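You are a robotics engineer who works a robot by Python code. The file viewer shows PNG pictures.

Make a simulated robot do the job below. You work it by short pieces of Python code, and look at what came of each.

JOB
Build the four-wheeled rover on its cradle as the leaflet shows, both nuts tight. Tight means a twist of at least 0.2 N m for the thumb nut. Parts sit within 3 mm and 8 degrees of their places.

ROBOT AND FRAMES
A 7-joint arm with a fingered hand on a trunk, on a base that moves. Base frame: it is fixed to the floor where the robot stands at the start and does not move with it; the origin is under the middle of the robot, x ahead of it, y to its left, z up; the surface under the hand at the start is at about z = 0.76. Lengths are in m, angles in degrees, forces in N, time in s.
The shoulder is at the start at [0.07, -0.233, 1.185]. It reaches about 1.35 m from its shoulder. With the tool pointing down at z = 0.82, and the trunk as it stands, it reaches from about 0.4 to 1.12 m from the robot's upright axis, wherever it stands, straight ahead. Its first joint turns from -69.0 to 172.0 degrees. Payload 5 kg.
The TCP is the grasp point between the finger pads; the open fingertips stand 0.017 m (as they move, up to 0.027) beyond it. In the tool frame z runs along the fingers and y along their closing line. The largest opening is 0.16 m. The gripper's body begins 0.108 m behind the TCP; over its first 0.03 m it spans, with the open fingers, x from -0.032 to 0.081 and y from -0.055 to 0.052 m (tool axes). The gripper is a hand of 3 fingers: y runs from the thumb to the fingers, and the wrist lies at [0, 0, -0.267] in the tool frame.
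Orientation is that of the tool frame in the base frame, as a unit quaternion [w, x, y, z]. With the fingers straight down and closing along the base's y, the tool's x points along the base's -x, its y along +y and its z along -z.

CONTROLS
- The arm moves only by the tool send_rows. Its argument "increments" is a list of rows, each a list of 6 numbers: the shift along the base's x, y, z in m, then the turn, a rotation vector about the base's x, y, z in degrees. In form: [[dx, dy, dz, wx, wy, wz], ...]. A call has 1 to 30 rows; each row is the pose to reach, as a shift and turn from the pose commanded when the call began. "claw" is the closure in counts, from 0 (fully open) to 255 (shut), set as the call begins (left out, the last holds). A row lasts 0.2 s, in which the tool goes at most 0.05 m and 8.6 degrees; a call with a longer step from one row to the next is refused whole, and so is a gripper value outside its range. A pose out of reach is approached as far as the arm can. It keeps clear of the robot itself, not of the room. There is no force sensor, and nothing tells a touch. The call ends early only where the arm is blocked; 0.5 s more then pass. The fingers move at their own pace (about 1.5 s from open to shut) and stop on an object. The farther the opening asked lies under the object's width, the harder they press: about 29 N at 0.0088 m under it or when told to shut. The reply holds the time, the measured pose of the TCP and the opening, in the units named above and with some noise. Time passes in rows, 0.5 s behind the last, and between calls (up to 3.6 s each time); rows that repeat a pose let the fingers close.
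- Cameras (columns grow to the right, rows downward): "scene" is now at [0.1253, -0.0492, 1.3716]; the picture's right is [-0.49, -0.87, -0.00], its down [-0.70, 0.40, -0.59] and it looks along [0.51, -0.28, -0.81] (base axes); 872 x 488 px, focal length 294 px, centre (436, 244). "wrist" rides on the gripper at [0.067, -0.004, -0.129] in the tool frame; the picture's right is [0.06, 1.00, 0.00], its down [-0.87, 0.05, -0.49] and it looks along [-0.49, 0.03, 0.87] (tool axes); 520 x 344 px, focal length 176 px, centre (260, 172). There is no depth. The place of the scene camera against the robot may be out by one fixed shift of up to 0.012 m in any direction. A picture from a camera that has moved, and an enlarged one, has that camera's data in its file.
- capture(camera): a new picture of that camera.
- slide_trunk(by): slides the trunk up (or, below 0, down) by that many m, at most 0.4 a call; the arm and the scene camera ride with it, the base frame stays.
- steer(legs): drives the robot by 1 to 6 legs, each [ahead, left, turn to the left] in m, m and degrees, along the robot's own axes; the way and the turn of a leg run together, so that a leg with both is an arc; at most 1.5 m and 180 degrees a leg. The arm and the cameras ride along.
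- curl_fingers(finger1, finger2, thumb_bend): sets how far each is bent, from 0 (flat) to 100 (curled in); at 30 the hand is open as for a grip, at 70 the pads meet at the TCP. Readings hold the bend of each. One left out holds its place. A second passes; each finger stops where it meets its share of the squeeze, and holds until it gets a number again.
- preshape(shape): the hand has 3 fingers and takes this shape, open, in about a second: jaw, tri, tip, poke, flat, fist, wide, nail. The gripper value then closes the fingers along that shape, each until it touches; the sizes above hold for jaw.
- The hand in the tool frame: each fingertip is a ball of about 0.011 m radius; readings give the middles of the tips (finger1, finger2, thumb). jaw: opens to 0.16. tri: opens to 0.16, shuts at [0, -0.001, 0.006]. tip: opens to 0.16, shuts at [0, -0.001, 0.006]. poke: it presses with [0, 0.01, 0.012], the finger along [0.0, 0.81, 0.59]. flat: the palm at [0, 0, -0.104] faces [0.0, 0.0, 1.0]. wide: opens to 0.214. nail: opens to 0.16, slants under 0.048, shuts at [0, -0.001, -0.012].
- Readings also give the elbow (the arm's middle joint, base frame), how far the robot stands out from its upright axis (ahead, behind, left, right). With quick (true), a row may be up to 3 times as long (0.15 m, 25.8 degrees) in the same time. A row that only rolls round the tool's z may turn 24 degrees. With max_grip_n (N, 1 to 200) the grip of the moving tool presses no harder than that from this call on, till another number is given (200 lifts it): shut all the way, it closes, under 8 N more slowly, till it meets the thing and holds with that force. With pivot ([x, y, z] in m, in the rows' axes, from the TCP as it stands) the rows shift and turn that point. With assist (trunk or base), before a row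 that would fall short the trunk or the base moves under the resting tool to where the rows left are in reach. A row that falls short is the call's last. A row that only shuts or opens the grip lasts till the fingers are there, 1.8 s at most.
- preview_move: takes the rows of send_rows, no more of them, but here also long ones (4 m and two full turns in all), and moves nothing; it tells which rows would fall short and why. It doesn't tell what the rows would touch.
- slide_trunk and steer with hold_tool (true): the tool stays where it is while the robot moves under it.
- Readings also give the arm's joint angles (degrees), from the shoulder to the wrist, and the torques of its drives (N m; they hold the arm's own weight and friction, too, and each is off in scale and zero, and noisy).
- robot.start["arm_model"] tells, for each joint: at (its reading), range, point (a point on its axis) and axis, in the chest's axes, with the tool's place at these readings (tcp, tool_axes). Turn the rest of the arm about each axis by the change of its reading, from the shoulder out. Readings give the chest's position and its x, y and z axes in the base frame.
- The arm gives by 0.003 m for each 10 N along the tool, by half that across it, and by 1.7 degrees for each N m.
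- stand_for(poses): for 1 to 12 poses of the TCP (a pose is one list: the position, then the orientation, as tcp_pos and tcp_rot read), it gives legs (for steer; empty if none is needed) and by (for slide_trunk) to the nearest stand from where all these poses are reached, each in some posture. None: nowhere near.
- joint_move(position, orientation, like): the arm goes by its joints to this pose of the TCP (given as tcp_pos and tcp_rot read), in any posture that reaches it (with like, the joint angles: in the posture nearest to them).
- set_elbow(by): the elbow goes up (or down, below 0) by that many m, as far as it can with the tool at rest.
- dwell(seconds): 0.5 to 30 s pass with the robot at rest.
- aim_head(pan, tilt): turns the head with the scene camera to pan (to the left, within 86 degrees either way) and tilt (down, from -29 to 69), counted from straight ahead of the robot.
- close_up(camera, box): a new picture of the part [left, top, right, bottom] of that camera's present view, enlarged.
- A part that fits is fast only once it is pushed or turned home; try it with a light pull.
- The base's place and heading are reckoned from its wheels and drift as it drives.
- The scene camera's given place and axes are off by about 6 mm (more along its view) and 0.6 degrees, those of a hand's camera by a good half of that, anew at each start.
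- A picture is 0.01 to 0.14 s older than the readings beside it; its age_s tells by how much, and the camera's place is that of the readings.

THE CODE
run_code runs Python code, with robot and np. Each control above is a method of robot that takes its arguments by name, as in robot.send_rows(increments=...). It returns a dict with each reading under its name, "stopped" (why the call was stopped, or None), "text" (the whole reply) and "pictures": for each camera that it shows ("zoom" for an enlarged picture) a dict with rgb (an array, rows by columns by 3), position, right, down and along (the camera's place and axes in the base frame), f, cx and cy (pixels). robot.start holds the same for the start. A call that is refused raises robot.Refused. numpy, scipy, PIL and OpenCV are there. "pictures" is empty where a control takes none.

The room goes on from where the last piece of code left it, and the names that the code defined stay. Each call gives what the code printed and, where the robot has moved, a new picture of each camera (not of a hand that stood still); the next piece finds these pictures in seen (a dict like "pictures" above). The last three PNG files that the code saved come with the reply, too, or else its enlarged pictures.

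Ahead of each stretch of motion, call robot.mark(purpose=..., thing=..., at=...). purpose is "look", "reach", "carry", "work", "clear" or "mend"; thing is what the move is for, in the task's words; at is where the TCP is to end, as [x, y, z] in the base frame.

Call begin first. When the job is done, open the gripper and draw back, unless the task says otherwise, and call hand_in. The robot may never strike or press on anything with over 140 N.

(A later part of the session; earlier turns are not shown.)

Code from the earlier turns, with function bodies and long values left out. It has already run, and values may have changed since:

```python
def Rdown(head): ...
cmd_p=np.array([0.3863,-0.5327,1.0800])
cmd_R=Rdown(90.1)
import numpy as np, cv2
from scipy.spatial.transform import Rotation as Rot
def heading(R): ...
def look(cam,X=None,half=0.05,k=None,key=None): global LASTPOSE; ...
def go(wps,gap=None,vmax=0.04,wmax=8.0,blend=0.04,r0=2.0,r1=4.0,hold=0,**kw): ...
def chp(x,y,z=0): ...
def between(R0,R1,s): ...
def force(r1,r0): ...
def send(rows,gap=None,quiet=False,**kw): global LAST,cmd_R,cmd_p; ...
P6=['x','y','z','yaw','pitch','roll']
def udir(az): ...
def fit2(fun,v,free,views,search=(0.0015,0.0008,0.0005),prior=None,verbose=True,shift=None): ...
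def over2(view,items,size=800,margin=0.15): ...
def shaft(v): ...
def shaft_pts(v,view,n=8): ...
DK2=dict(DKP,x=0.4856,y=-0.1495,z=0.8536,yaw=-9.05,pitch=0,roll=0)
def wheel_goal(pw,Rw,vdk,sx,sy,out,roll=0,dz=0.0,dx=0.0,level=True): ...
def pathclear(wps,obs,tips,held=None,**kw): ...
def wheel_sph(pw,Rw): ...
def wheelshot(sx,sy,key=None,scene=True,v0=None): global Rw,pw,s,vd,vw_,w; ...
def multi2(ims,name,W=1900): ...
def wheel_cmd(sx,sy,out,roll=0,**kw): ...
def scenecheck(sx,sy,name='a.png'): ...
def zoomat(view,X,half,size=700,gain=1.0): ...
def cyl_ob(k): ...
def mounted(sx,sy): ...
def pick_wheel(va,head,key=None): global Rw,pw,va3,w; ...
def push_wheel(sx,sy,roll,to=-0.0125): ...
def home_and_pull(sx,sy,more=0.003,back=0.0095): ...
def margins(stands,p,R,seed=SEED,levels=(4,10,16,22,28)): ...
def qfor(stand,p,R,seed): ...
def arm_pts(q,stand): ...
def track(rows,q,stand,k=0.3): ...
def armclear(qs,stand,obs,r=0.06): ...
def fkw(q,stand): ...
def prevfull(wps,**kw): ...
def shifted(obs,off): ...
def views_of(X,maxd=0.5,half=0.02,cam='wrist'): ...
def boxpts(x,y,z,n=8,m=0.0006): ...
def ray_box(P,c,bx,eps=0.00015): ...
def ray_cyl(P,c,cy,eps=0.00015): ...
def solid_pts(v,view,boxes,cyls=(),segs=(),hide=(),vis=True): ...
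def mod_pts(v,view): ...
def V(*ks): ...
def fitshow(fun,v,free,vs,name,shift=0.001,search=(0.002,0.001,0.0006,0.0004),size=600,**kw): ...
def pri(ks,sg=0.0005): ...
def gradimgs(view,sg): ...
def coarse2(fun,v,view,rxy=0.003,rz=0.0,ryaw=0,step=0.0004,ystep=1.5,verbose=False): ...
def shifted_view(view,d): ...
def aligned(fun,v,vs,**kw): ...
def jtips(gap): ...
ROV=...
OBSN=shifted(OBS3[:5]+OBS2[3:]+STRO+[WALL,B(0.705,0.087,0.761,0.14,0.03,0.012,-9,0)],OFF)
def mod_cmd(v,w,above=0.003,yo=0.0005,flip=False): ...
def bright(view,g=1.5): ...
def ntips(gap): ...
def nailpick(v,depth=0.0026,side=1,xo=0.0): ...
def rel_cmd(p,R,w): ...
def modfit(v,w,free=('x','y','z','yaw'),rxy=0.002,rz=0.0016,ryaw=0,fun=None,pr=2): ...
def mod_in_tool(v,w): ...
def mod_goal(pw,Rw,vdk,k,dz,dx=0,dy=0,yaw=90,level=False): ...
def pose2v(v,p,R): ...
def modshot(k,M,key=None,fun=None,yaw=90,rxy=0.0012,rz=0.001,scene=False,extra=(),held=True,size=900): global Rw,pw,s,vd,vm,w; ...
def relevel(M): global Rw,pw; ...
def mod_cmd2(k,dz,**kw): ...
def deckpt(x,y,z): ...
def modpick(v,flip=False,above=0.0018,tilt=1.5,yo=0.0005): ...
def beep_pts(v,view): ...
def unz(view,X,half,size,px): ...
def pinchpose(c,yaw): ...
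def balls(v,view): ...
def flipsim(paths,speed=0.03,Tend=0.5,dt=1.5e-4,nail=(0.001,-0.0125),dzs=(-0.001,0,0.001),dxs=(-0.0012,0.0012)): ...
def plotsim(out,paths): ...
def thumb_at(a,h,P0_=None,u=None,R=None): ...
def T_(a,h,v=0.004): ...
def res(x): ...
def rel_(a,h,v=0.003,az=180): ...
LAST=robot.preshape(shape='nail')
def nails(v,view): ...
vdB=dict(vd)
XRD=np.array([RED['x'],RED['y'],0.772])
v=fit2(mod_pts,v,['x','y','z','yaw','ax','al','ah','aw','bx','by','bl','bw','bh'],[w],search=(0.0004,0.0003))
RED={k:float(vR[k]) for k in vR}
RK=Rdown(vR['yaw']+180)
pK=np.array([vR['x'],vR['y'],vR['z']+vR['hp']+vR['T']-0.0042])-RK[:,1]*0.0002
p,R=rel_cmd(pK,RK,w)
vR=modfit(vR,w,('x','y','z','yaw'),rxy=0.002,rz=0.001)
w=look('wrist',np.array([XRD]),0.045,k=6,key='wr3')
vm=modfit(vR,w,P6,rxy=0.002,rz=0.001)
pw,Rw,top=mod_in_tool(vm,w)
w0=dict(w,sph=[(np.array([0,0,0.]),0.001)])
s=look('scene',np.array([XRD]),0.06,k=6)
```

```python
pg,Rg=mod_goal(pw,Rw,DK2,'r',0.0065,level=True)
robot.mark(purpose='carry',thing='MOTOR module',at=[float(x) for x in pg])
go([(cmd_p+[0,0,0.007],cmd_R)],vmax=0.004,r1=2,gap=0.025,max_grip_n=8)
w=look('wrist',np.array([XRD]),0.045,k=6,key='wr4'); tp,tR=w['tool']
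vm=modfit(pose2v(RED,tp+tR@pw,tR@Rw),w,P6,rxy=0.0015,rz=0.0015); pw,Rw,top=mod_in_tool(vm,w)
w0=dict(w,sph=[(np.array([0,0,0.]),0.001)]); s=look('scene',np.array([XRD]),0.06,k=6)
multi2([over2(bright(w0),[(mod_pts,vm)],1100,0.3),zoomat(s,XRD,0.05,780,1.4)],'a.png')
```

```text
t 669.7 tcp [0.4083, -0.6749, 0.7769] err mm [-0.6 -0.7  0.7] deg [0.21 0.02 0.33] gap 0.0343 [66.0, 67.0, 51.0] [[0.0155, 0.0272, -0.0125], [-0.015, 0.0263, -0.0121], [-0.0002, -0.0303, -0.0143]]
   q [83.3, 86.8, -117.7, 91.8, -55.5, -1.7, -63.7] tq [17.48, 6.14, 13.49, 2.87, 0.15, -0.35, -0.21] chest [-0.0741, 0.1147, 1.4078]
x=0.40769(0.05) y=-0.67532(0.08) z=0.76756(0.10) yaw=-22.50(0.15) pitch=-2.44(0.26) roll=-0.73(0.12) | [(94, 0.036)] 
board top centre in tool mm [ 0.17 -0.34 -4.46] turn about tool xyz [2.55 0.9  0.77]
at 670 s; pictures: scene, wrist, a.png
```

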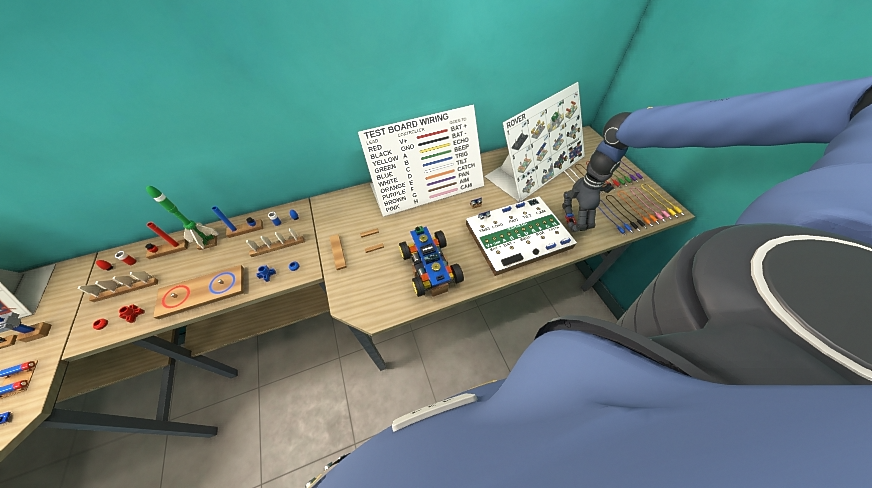

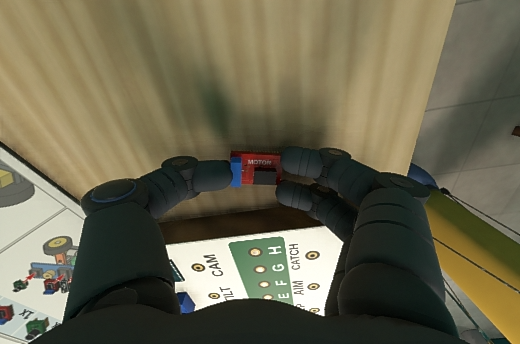

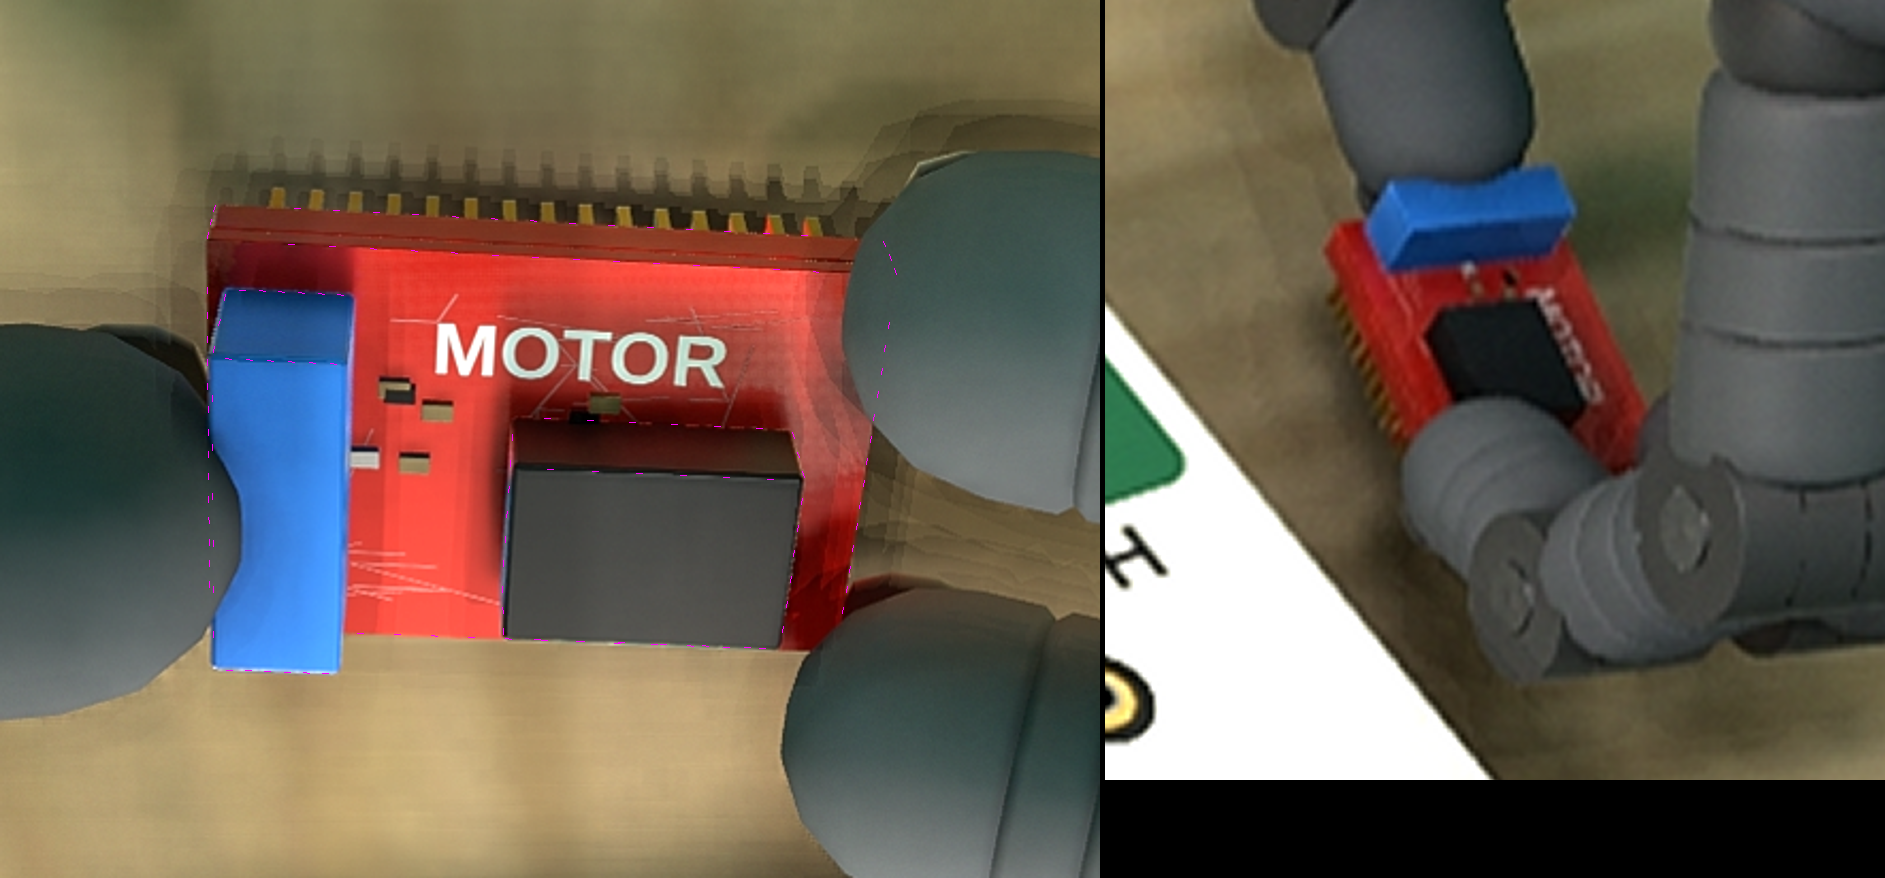

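```python
pg,Rg=mod_goal(pw,Rw,vdB,'r',0.0065,level=True); pg,Rg=rel_cmd(pg,Rg,w); print(pg,heading(Rg))
wps=[(cmd_p+[0,0,0.055],between(cmd_R,Rg,0.03)),(np.array([0.43,-0.56,0.885]),between(cmd_R,Rg,0.25)),(np.array([0.49,-0.22,0.91]),between(cmd_R,Rg,0.92)),(pg+[-0.001,-0.008,0.022],Rg),(pg,Rg,0.01)]
c=pathclear(wps,ROV+OBSN,ntips(0.035),held=[(np.array([0,y_,0.]),0.016) for y_ in(-0.012,0.012)],vmax=0.035,blend=0.015); print(c.min(0),c[:,1]); print(prevfull(wps))
go(wps,vmax=0.035,blend=0.015)
d,e=modshot('r',RED,key='wr5',scene=True,extra=[(chp(0.091,y_,0.06),0.013) for y_ in(-0.006,0.006)])
```

```text
[ 0.503  -0.1417  0.8819] -97.97491334623894
[ 33  -7  70  73  50  50  15  96  94  98  94 169 125 235 180 230 378 246] [462 464 457 434 411 380 340 299 258 219 182 147 115  87  62  46  25  17  11   2  -4  -7  -7]
(21, 'every row is in reach')
t 674.3 tcp [0.5022, -0.1416, 0.8827] err mm [-0.8  0.1  0.8] deg [ 0.27 -0.04  0.07] gap 0.0338 [67.0, 67.0, 52.0] [[0.0155, 0.0272, -0.0125], [-0.015, 0.0263, -0.0121], [0.0008, -0.0297, -0.0125]]
   q [90.2, 48.6, -113.3, 122.3, -72.3, -12.0, -100.1] tq [39.17, 0.69, 12.06, 6.38, -0.09, -0.28, -0.12] chest [-0.0726, 0.1178, 1.4067]
x=0.50152(0.08) y=-0.14218(0.07) z=0.87377(0.10) yaw=81.66(0.14) pitch=1.00(0.26) roll=2.27(0.15) | [(100, 0.032)] 
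board top centre in tool mm [ 0.23 -0.85 -4.11] turn about tool xyz [ 1.08 -1.66  0.37]
x=0.4840(0.05) y=-0.1395(0.03) z=0.8531(0.12) yaw=-8.49(0.02) pitch=-0.25(0.07) roll=-0.06(0.20) | n,med mm [(190, 0.07)]
pin tips from socket mm [ 1.85 -0.08  7.75] turn about deck xyz [-0.95  2.51  0.13] | board gap 14.25
at 674 s; pictures: scene, wrist, a.png
```

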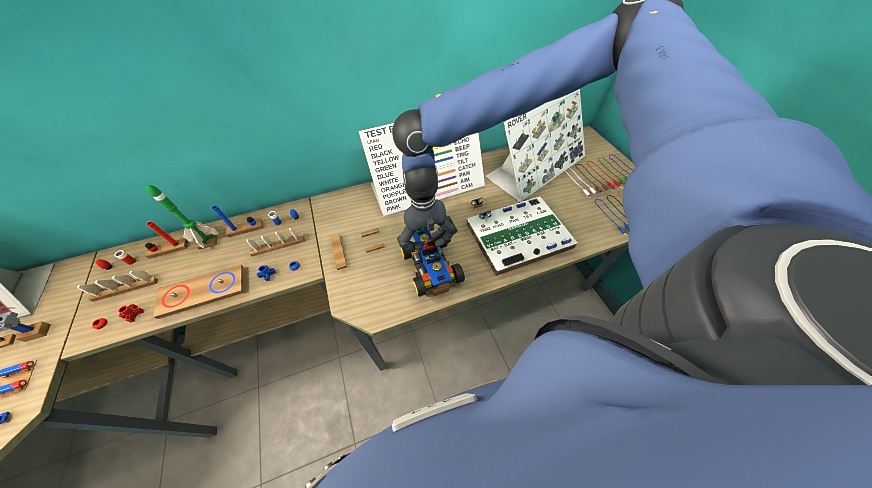

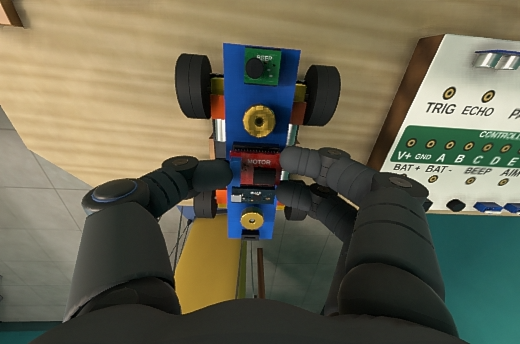

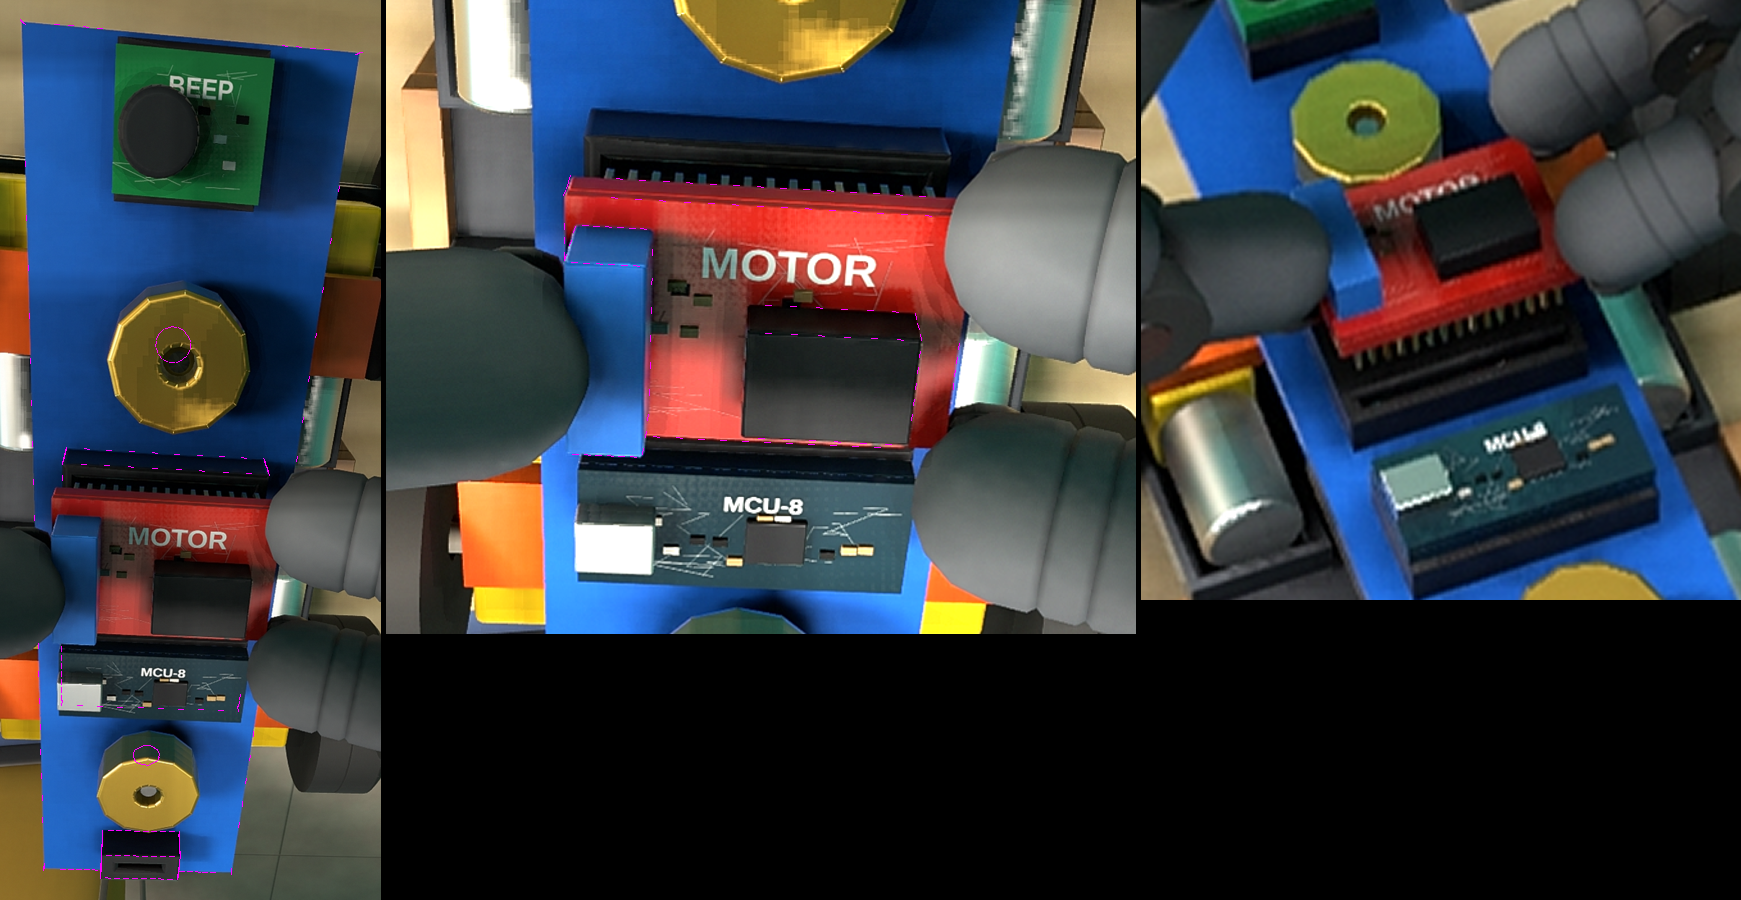

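```python
EX=[(chp(0.091,y_,0.06),0.013) for y_ in(-0.006,0.006)]
p,R=mod_cmd2('r',0.0013); print((p-cmd_p)*1000)
go([(p+[0,0,0.002],R),(p,R)],vmax=0.003,wmax=2,blend=0.001,r1=2)
d,e=modshot('r',RED,key='wr6',scene=True,extra=EX)
```

```text
[-2.1208  0.2503 -6.4685]
t 675.4 tcp [0.5004, -0.1424, 0.8751] err mm [-0.5 -0.9 -0.3] deg [-0.08  0.26  0.35] gap 0.0341 [67.0, 67.0, 52.0] [[0.0155, 0.0272, -0.0125], [-0.015, 0.0263, -0.0121], [0.0008, -0.0297, -0.0125]]
   q [89.4, 49.3, -113.5, 123.4, -71.1, -15.2, -99.9] tq [39.33, 1.41, 12.34, 7.22, 0.07, -0.18, -0.1] chest [-0.0729, 0.1176, 1.4066]
x=0.49903(0.07) y=-0.14176(0.05) z=0.86822(0.09) yaw=81.57(0.11) pitch=0.49(0.22) roll=0.28(0.14) | [(102, 0.032)] 
board top centre in tool mm [ 0.22 -0.84 -4.05] turn about tool xyz [ 0.87 -1.65  0.32]
x=0.4832(0.05) y=-0.1399(0.04) z=0.8536(0.13) yaw=-8.64(0.03) pitch=0.02(0.08) roll=0.00(0.20) | n,med mm [(202, 0.07)]
pin tips from socket mm [-0.02  0.57  1.82] turn about deck xyz [-0.49  0.26  0.21] | board gap 8.32
at 675 s; pictures: scene, wrist, a.png
```

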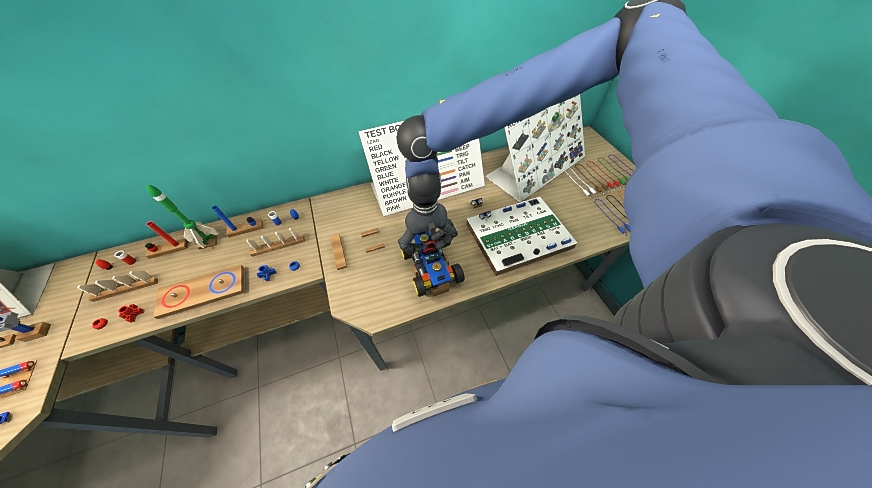

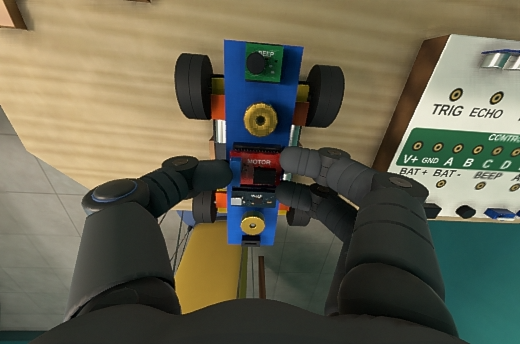

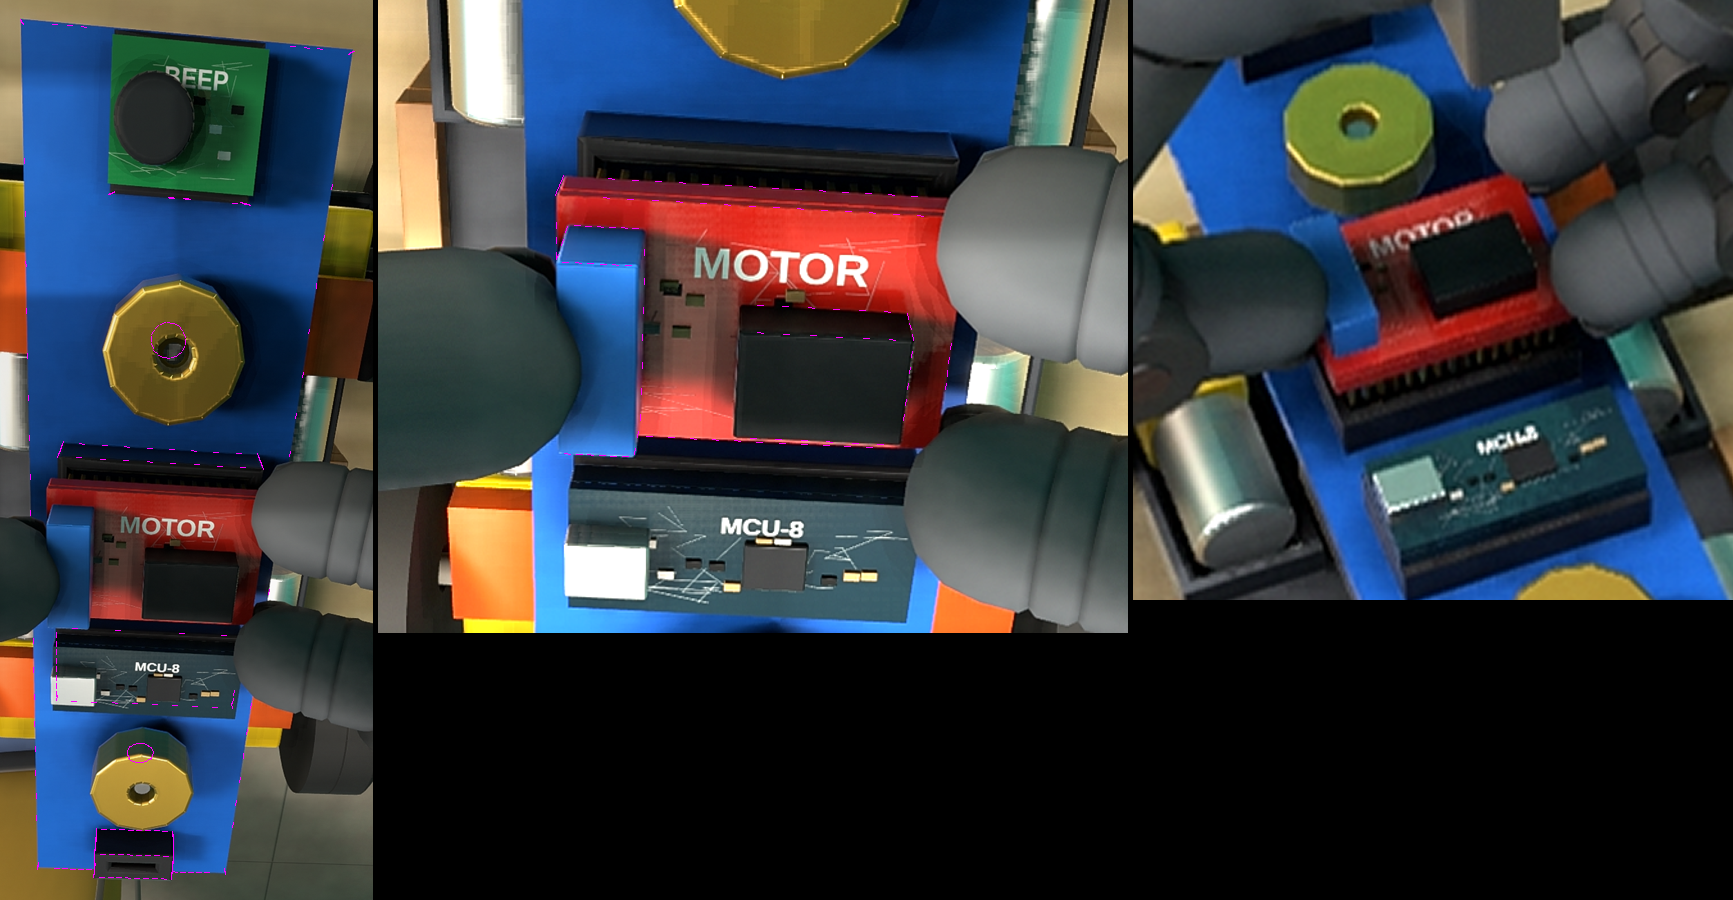

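```python
R0r=LAST
p,R=mod_cmd2('r',0.0003); robot.mark(purpose='work',thing='MOTOR module',at=[float(x) for x in p+[0,0,-0.0068]])
go([(p,R),(p+[0,0,-0.0055],R)],vmax=0.0013,blend=0.0003,r0=1,r1=1.5,gap=0.025,max_grip_n=11)
print(force(LAST,R0r))
d,e=modshot('r',RED,key='wr7',scene=True,extra=EX)
```

```text
t 676.9 tcp [0.4997, -0.143, 0.8711] err mm [-1.  -0.9  2.7] deg [ 0.22 -0.25  0.11] gap 0.0339 [67.0, 67.0, 51.0] [[0.0155, 0.0272, -0.0125], [-0.015, 0.0263, -0.0121], [0.0008, -0.0297, -0.0125]]
   q [88.8, 50.0, -113.5, 123.4, -70.1, -16.3, -100.5] tq [35.78, 0.75, 10.35, 4.47, 0.32, -0.83, -0.16] chest [-0.0743, 0.1192, 1.4072]
[-3.53  0.21  9.61  0.05 -0.14 -0.05]
x=0.50049(0.06) y=-0.14109(0.05) z=0.86405(0.10) yaw=81.61(0.11) pitch=-1.28(0.22) roll=-0.07(0.13) | [(102, 0.031)] 
board top centre in tool mm [ 0.09 -0.87 -4.58] turn about tool xyz [ 1.9  -2.04  0.04]
x=0.4850(0.04) y=-0.1386(0.04) z=0.8534(0.09) yaw=-8.59(0.03) pitch=-0.11(0.06) roll=0.03(0.19) | n,med mm [(184, 0.05)]
pin tips from socket mm [-0.25 -0.14 -2.28] turn about deck xyz [1.25 0.04 0.2 ] | board gap 4.22
at 677 s; pictures: scene, wrist, a.png
```

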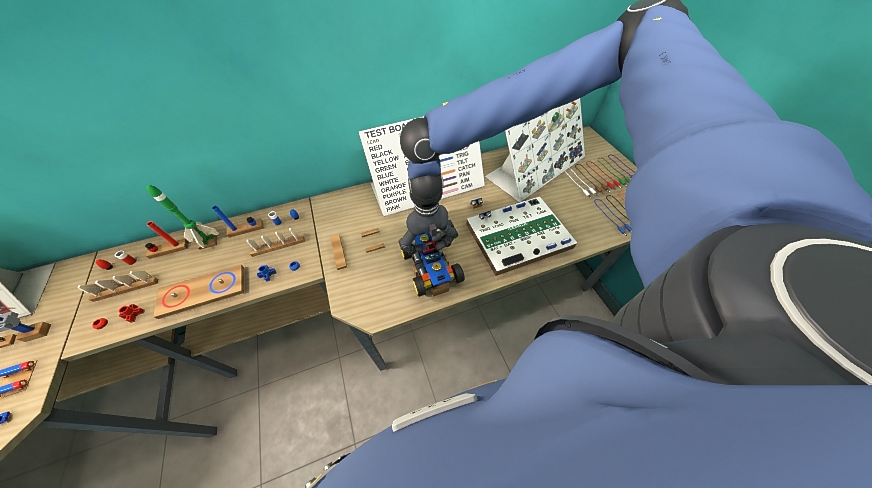

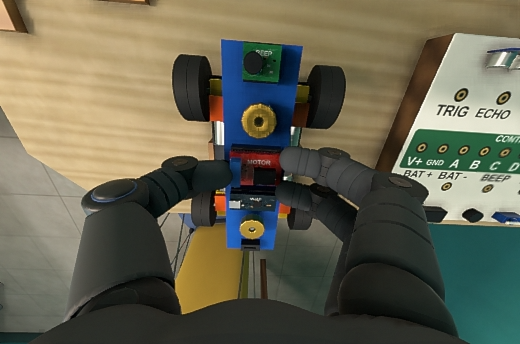

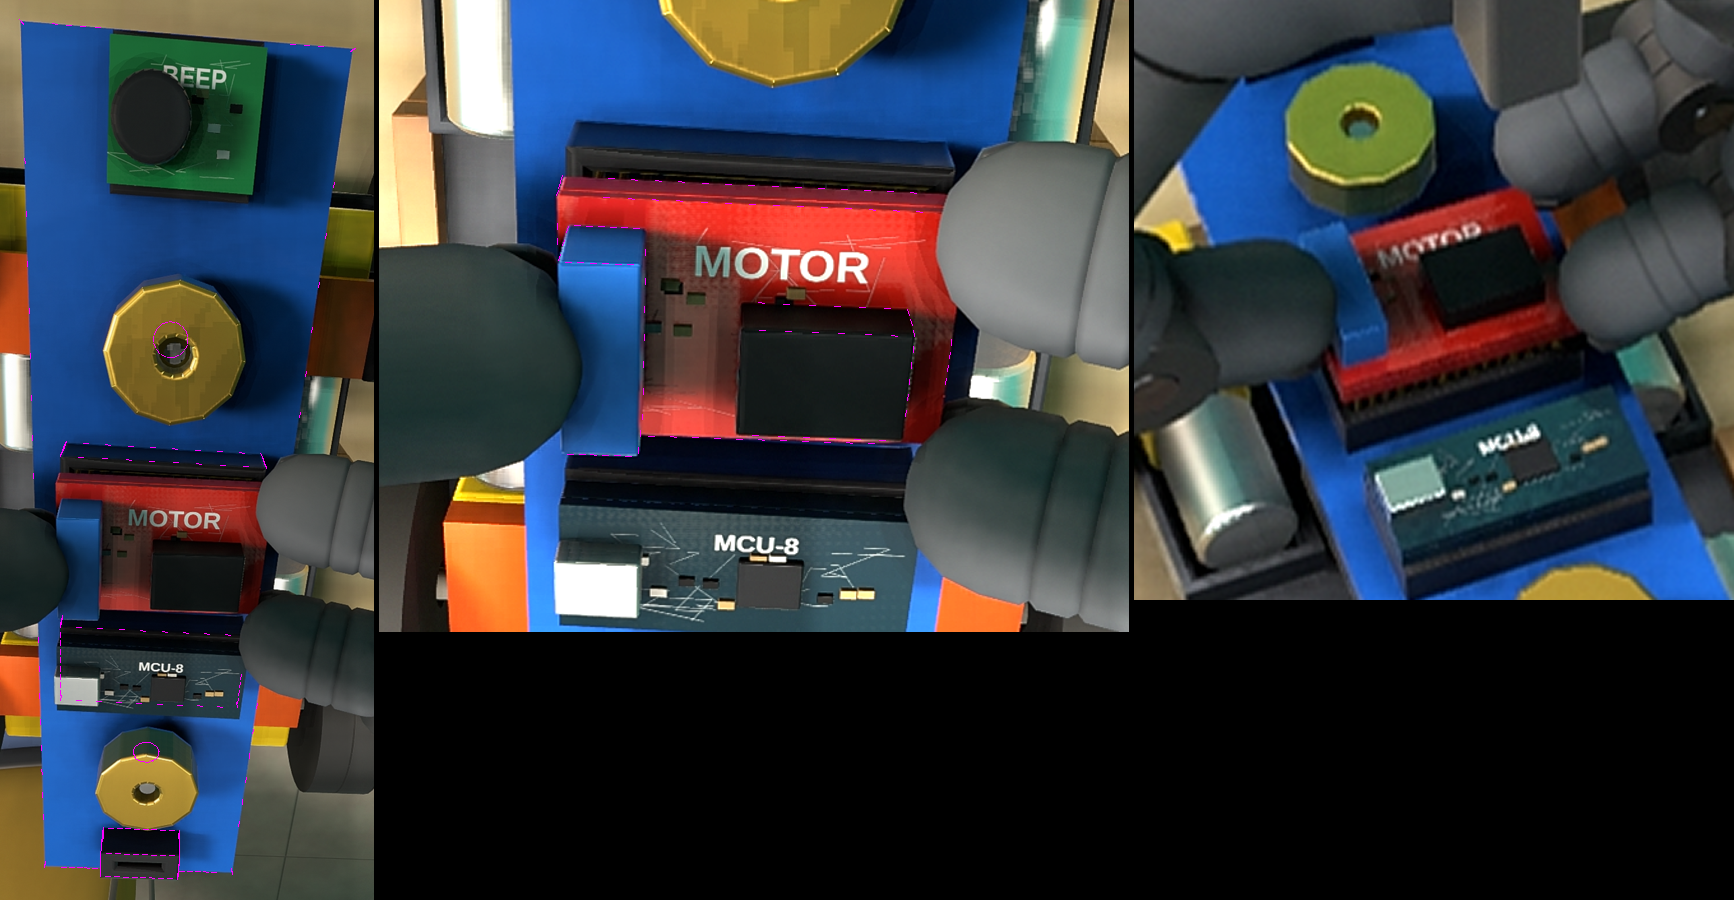

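```python
Rl=Rot.from_rotvec(udir(-8.6)*np.radians(-1.2)).as_matrix()@cmd_R
go([(cmd_p+[0,0,-0.0045],Rl)],vmax=0.0012,r0=1,r1=1.5,gap=0.022,max_grip_n=16)
print(force(LAST,R0r))
d,e=modshot('r',RED,key='wr8',scene=True,extra=EX)
```

```text
t 678.0 tcp [0.5006, -0.1432, 0.8683] err mm [-0.1 -1.1  4.4] deg [ 0.54  0.21 -0.02] gap 0.0339 [67.0, 67.0, 51.0] [[0.0155, 0.0272, -0.0125], [-0.015, 0.0263, -0.0121], [0.0008, -0.0297, -0.0125]]
   q [88.6, 49.2, -113.7, 123.0, -70.8, -16.1, -100.0] tq [34.01, 0.56, 9.06, 5.01, 0.22, -0.48, -0.15] chest [-0.0739, 0.1193, 1.4071]
[-2.05  0.15 11.64  0.08 -0.12 -0.04]
x=0.49935(0.07) y=-0.14229(0.06) z=0.86063(0.10) yaw=81.63(0.13) pitch=0.14(0.26) roll=0.41(0.14) | [(100, 0.034)] 
board top centre in tool mm [ 0.1  -1.08 -4.64] turn about tool xyz [ 1.37 -2.03 -0.03]
x=0.4838(0.05) y=-0.1397(0.03) z=0.8536(0.10) yaw=-8.56(0.03) pitch=0.09(0.07) roll=-0.01(0.19) | n,med mm [(189, 0.06)]
pin tips from socket mm [-0.17 -0.24 -5.82] turn about deck xyz [-0.13  0.32  0.19] | board gap 0.68
at 678 s; pictures: scene, wrist, a.png
```

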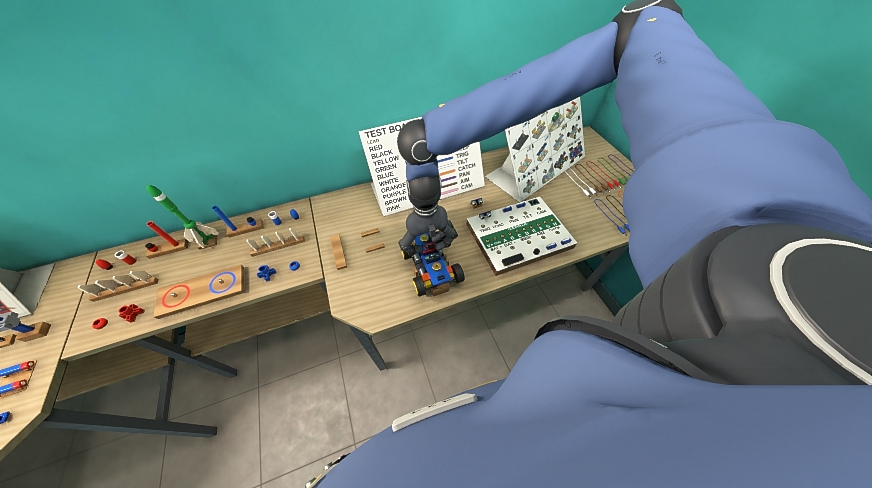

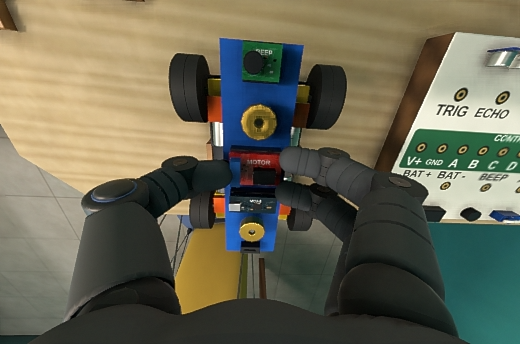

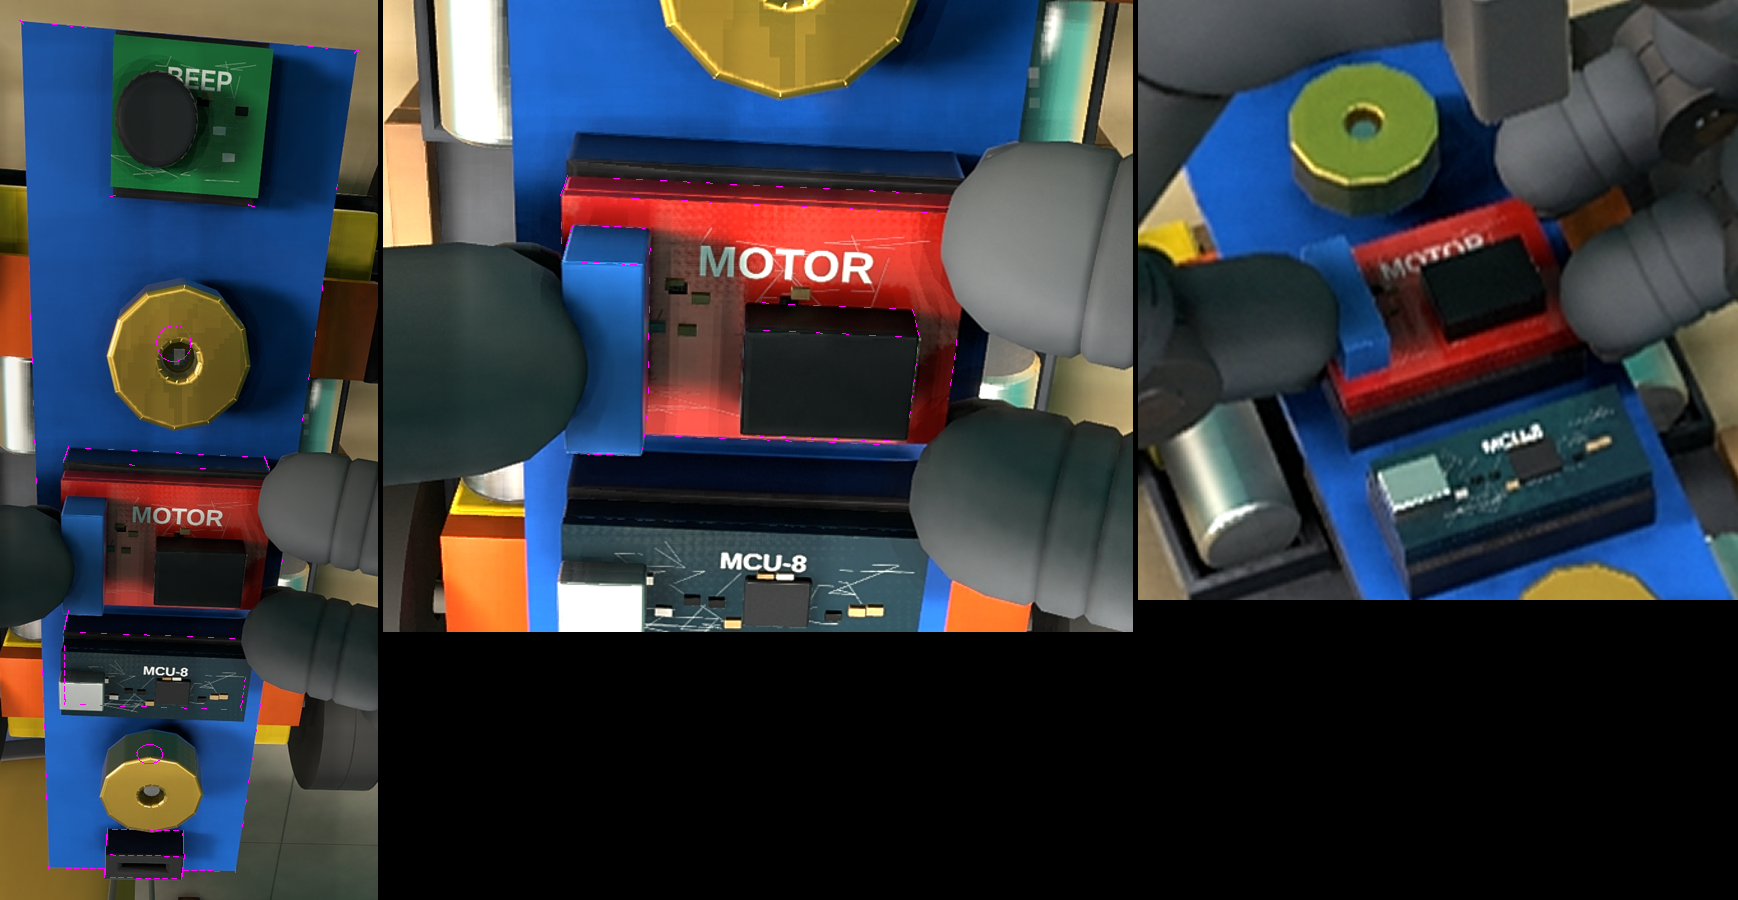

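```python
go([(cmd_p+[0,0,-0.0036],cmd_R)],vmax=0.0012,r0=1,r1=1.5)
print(force(LAST,R0r))
d,e=modshot('r',RED,key='wr9',scene=True,extra=EX); print('z err',w['tool'][0][2]-cmd_p[2])
```

```text
t 679.2 tcp [0.4996, -0.1439, 0.8663] err mm [-1.1 -1.8  6. ] deg [ 0.3   0.11 -0.02] gap 0.0347 [67.0, 67.0, 51.0] [[0.0155, 0.0272, -0.0125], [-0.0153, 0.0266, -0.0128], [-0.0006, -0.0303, -0.0136]]
   q [88.5, 49.1, -113.6, 122.8, -70.8, -16.2, -100.0] tq [30.59, -0.16, 7.15, 3.84, 0.72, -0.61, -0.12] chest [-0.0754, 0.1186, 1.4071]
[-3.39 -0.76 19.42  0.1  -0.16 -0.01]
x=0.50042(0.07) y=-0.14339(0.05) z=0.86047(0.10) yaw=81.67(0.12) pitch=0.42(0.23) roll=0.67(0.14) | [(105, 0.036)] 
board top centre in tool mm [ 0.1  -1.19 -5.25] turn about tool xyz [ 1.23 -2.38 -0.06]
x=0.4849(0.05) y=-0.1408(0.03) z=0.8537(0.10) yaw=-8.54(0.03) pitch=0.04(0.08) roll=0.02(0.19) | n,med mm [(187, 0.06)]
pin tips from socket mm [-0.16 -0.23 -6.05] turn about deck xyz [-0.44  0.63  0.21] | board gap 0.45
z err 0.006840509947193207
at 679 s; pictures: scene, wrist, a.png
```

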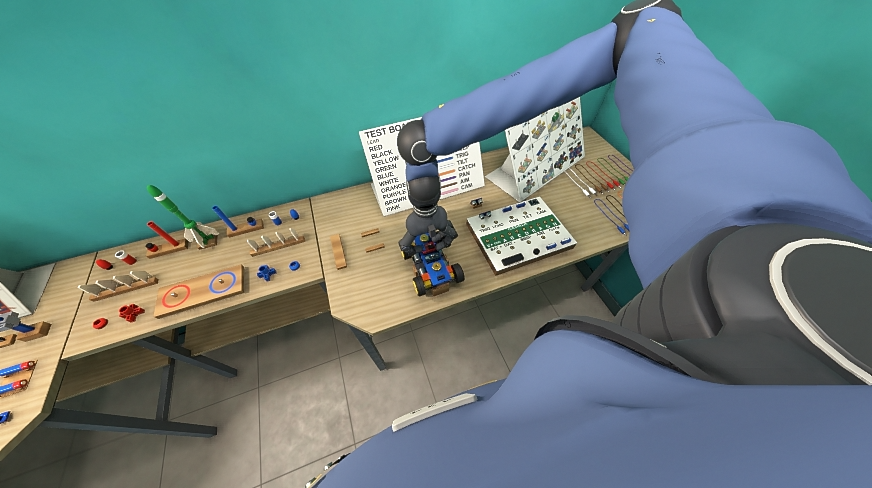

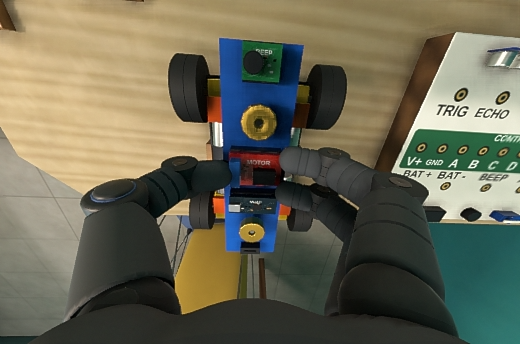

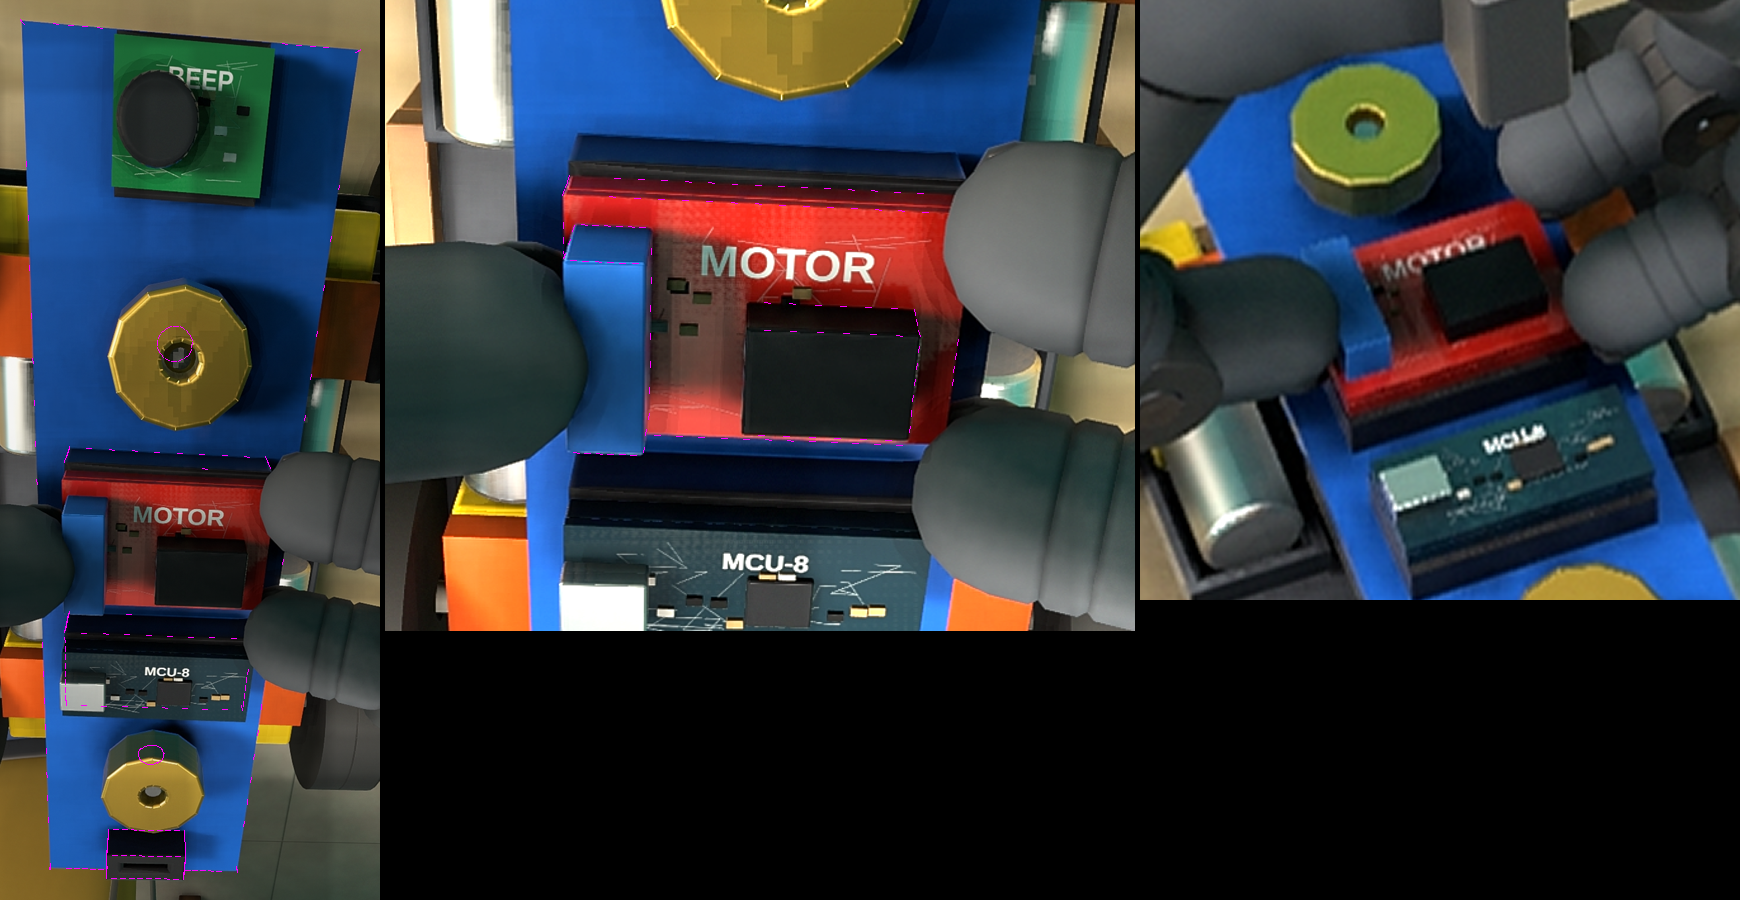

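```python
go([(cmd_p+[0,0,0.0088],cmd_R)],vmax=0.002,r0=1,r1=1.5)
print(force(LAST,R0r))
d,e=modshot('r',RED,key='wr10',scene=True,extra=EX); print('z err',w['tool'][0][2]-cmd_p[2])
```

```text
t 680.7 tcp [0.5006, -0.1439, 0.867] err mm [-0.1 -1.8 -2.1] deg [0.08 0.24 0.08] gap 0.0321 [67.0, 67.0, 51.0] [[0.0146, 0.0273, -0.0115], [-0.0144, 0.0268, -0.0117], [-0.0002, -0.0297, -0.0134]]
   q [88.7, 48.9, -113.6, 123.0, -71.3, -16.1, -99.5] tq [40.53, 1.12, 13.39, 7.88, -0.06, 0.02, -0.15] chest [-0.0719, 0.1176, 1.4068]
[ 0.73 -0.13 -3.5   0.02 -0.05 -0.04]
x=0.49972(0.07) y=-0.14272(0.05) z=0.86047(0.10) yaw=81.71(0.12) pitch=0.30(0.23) roll=0.63(0.15) | [(105, 0.032)] 
board top centre in tool mm [ 0.09 -0.92 -4.36] turn about tool xyz [ 1.53 -2.19 -0.08]
x=0.4842(0.05) y=-0.1402(0.03) z=0.8536(0.10) yaw=-8.52(0.03) pitch=0.06(0.08) roll=0.06(0.19) | n,med mm [(183, 0.06)]
pin tips from socket mm [-0.18 -0.23 -6.  ] turn about deck xyz [-0.36  0.57  0.22] | board gap 0.50
z err -0.0010625342673279414
at 681 s; pictures: scene, wrist, a.png
```

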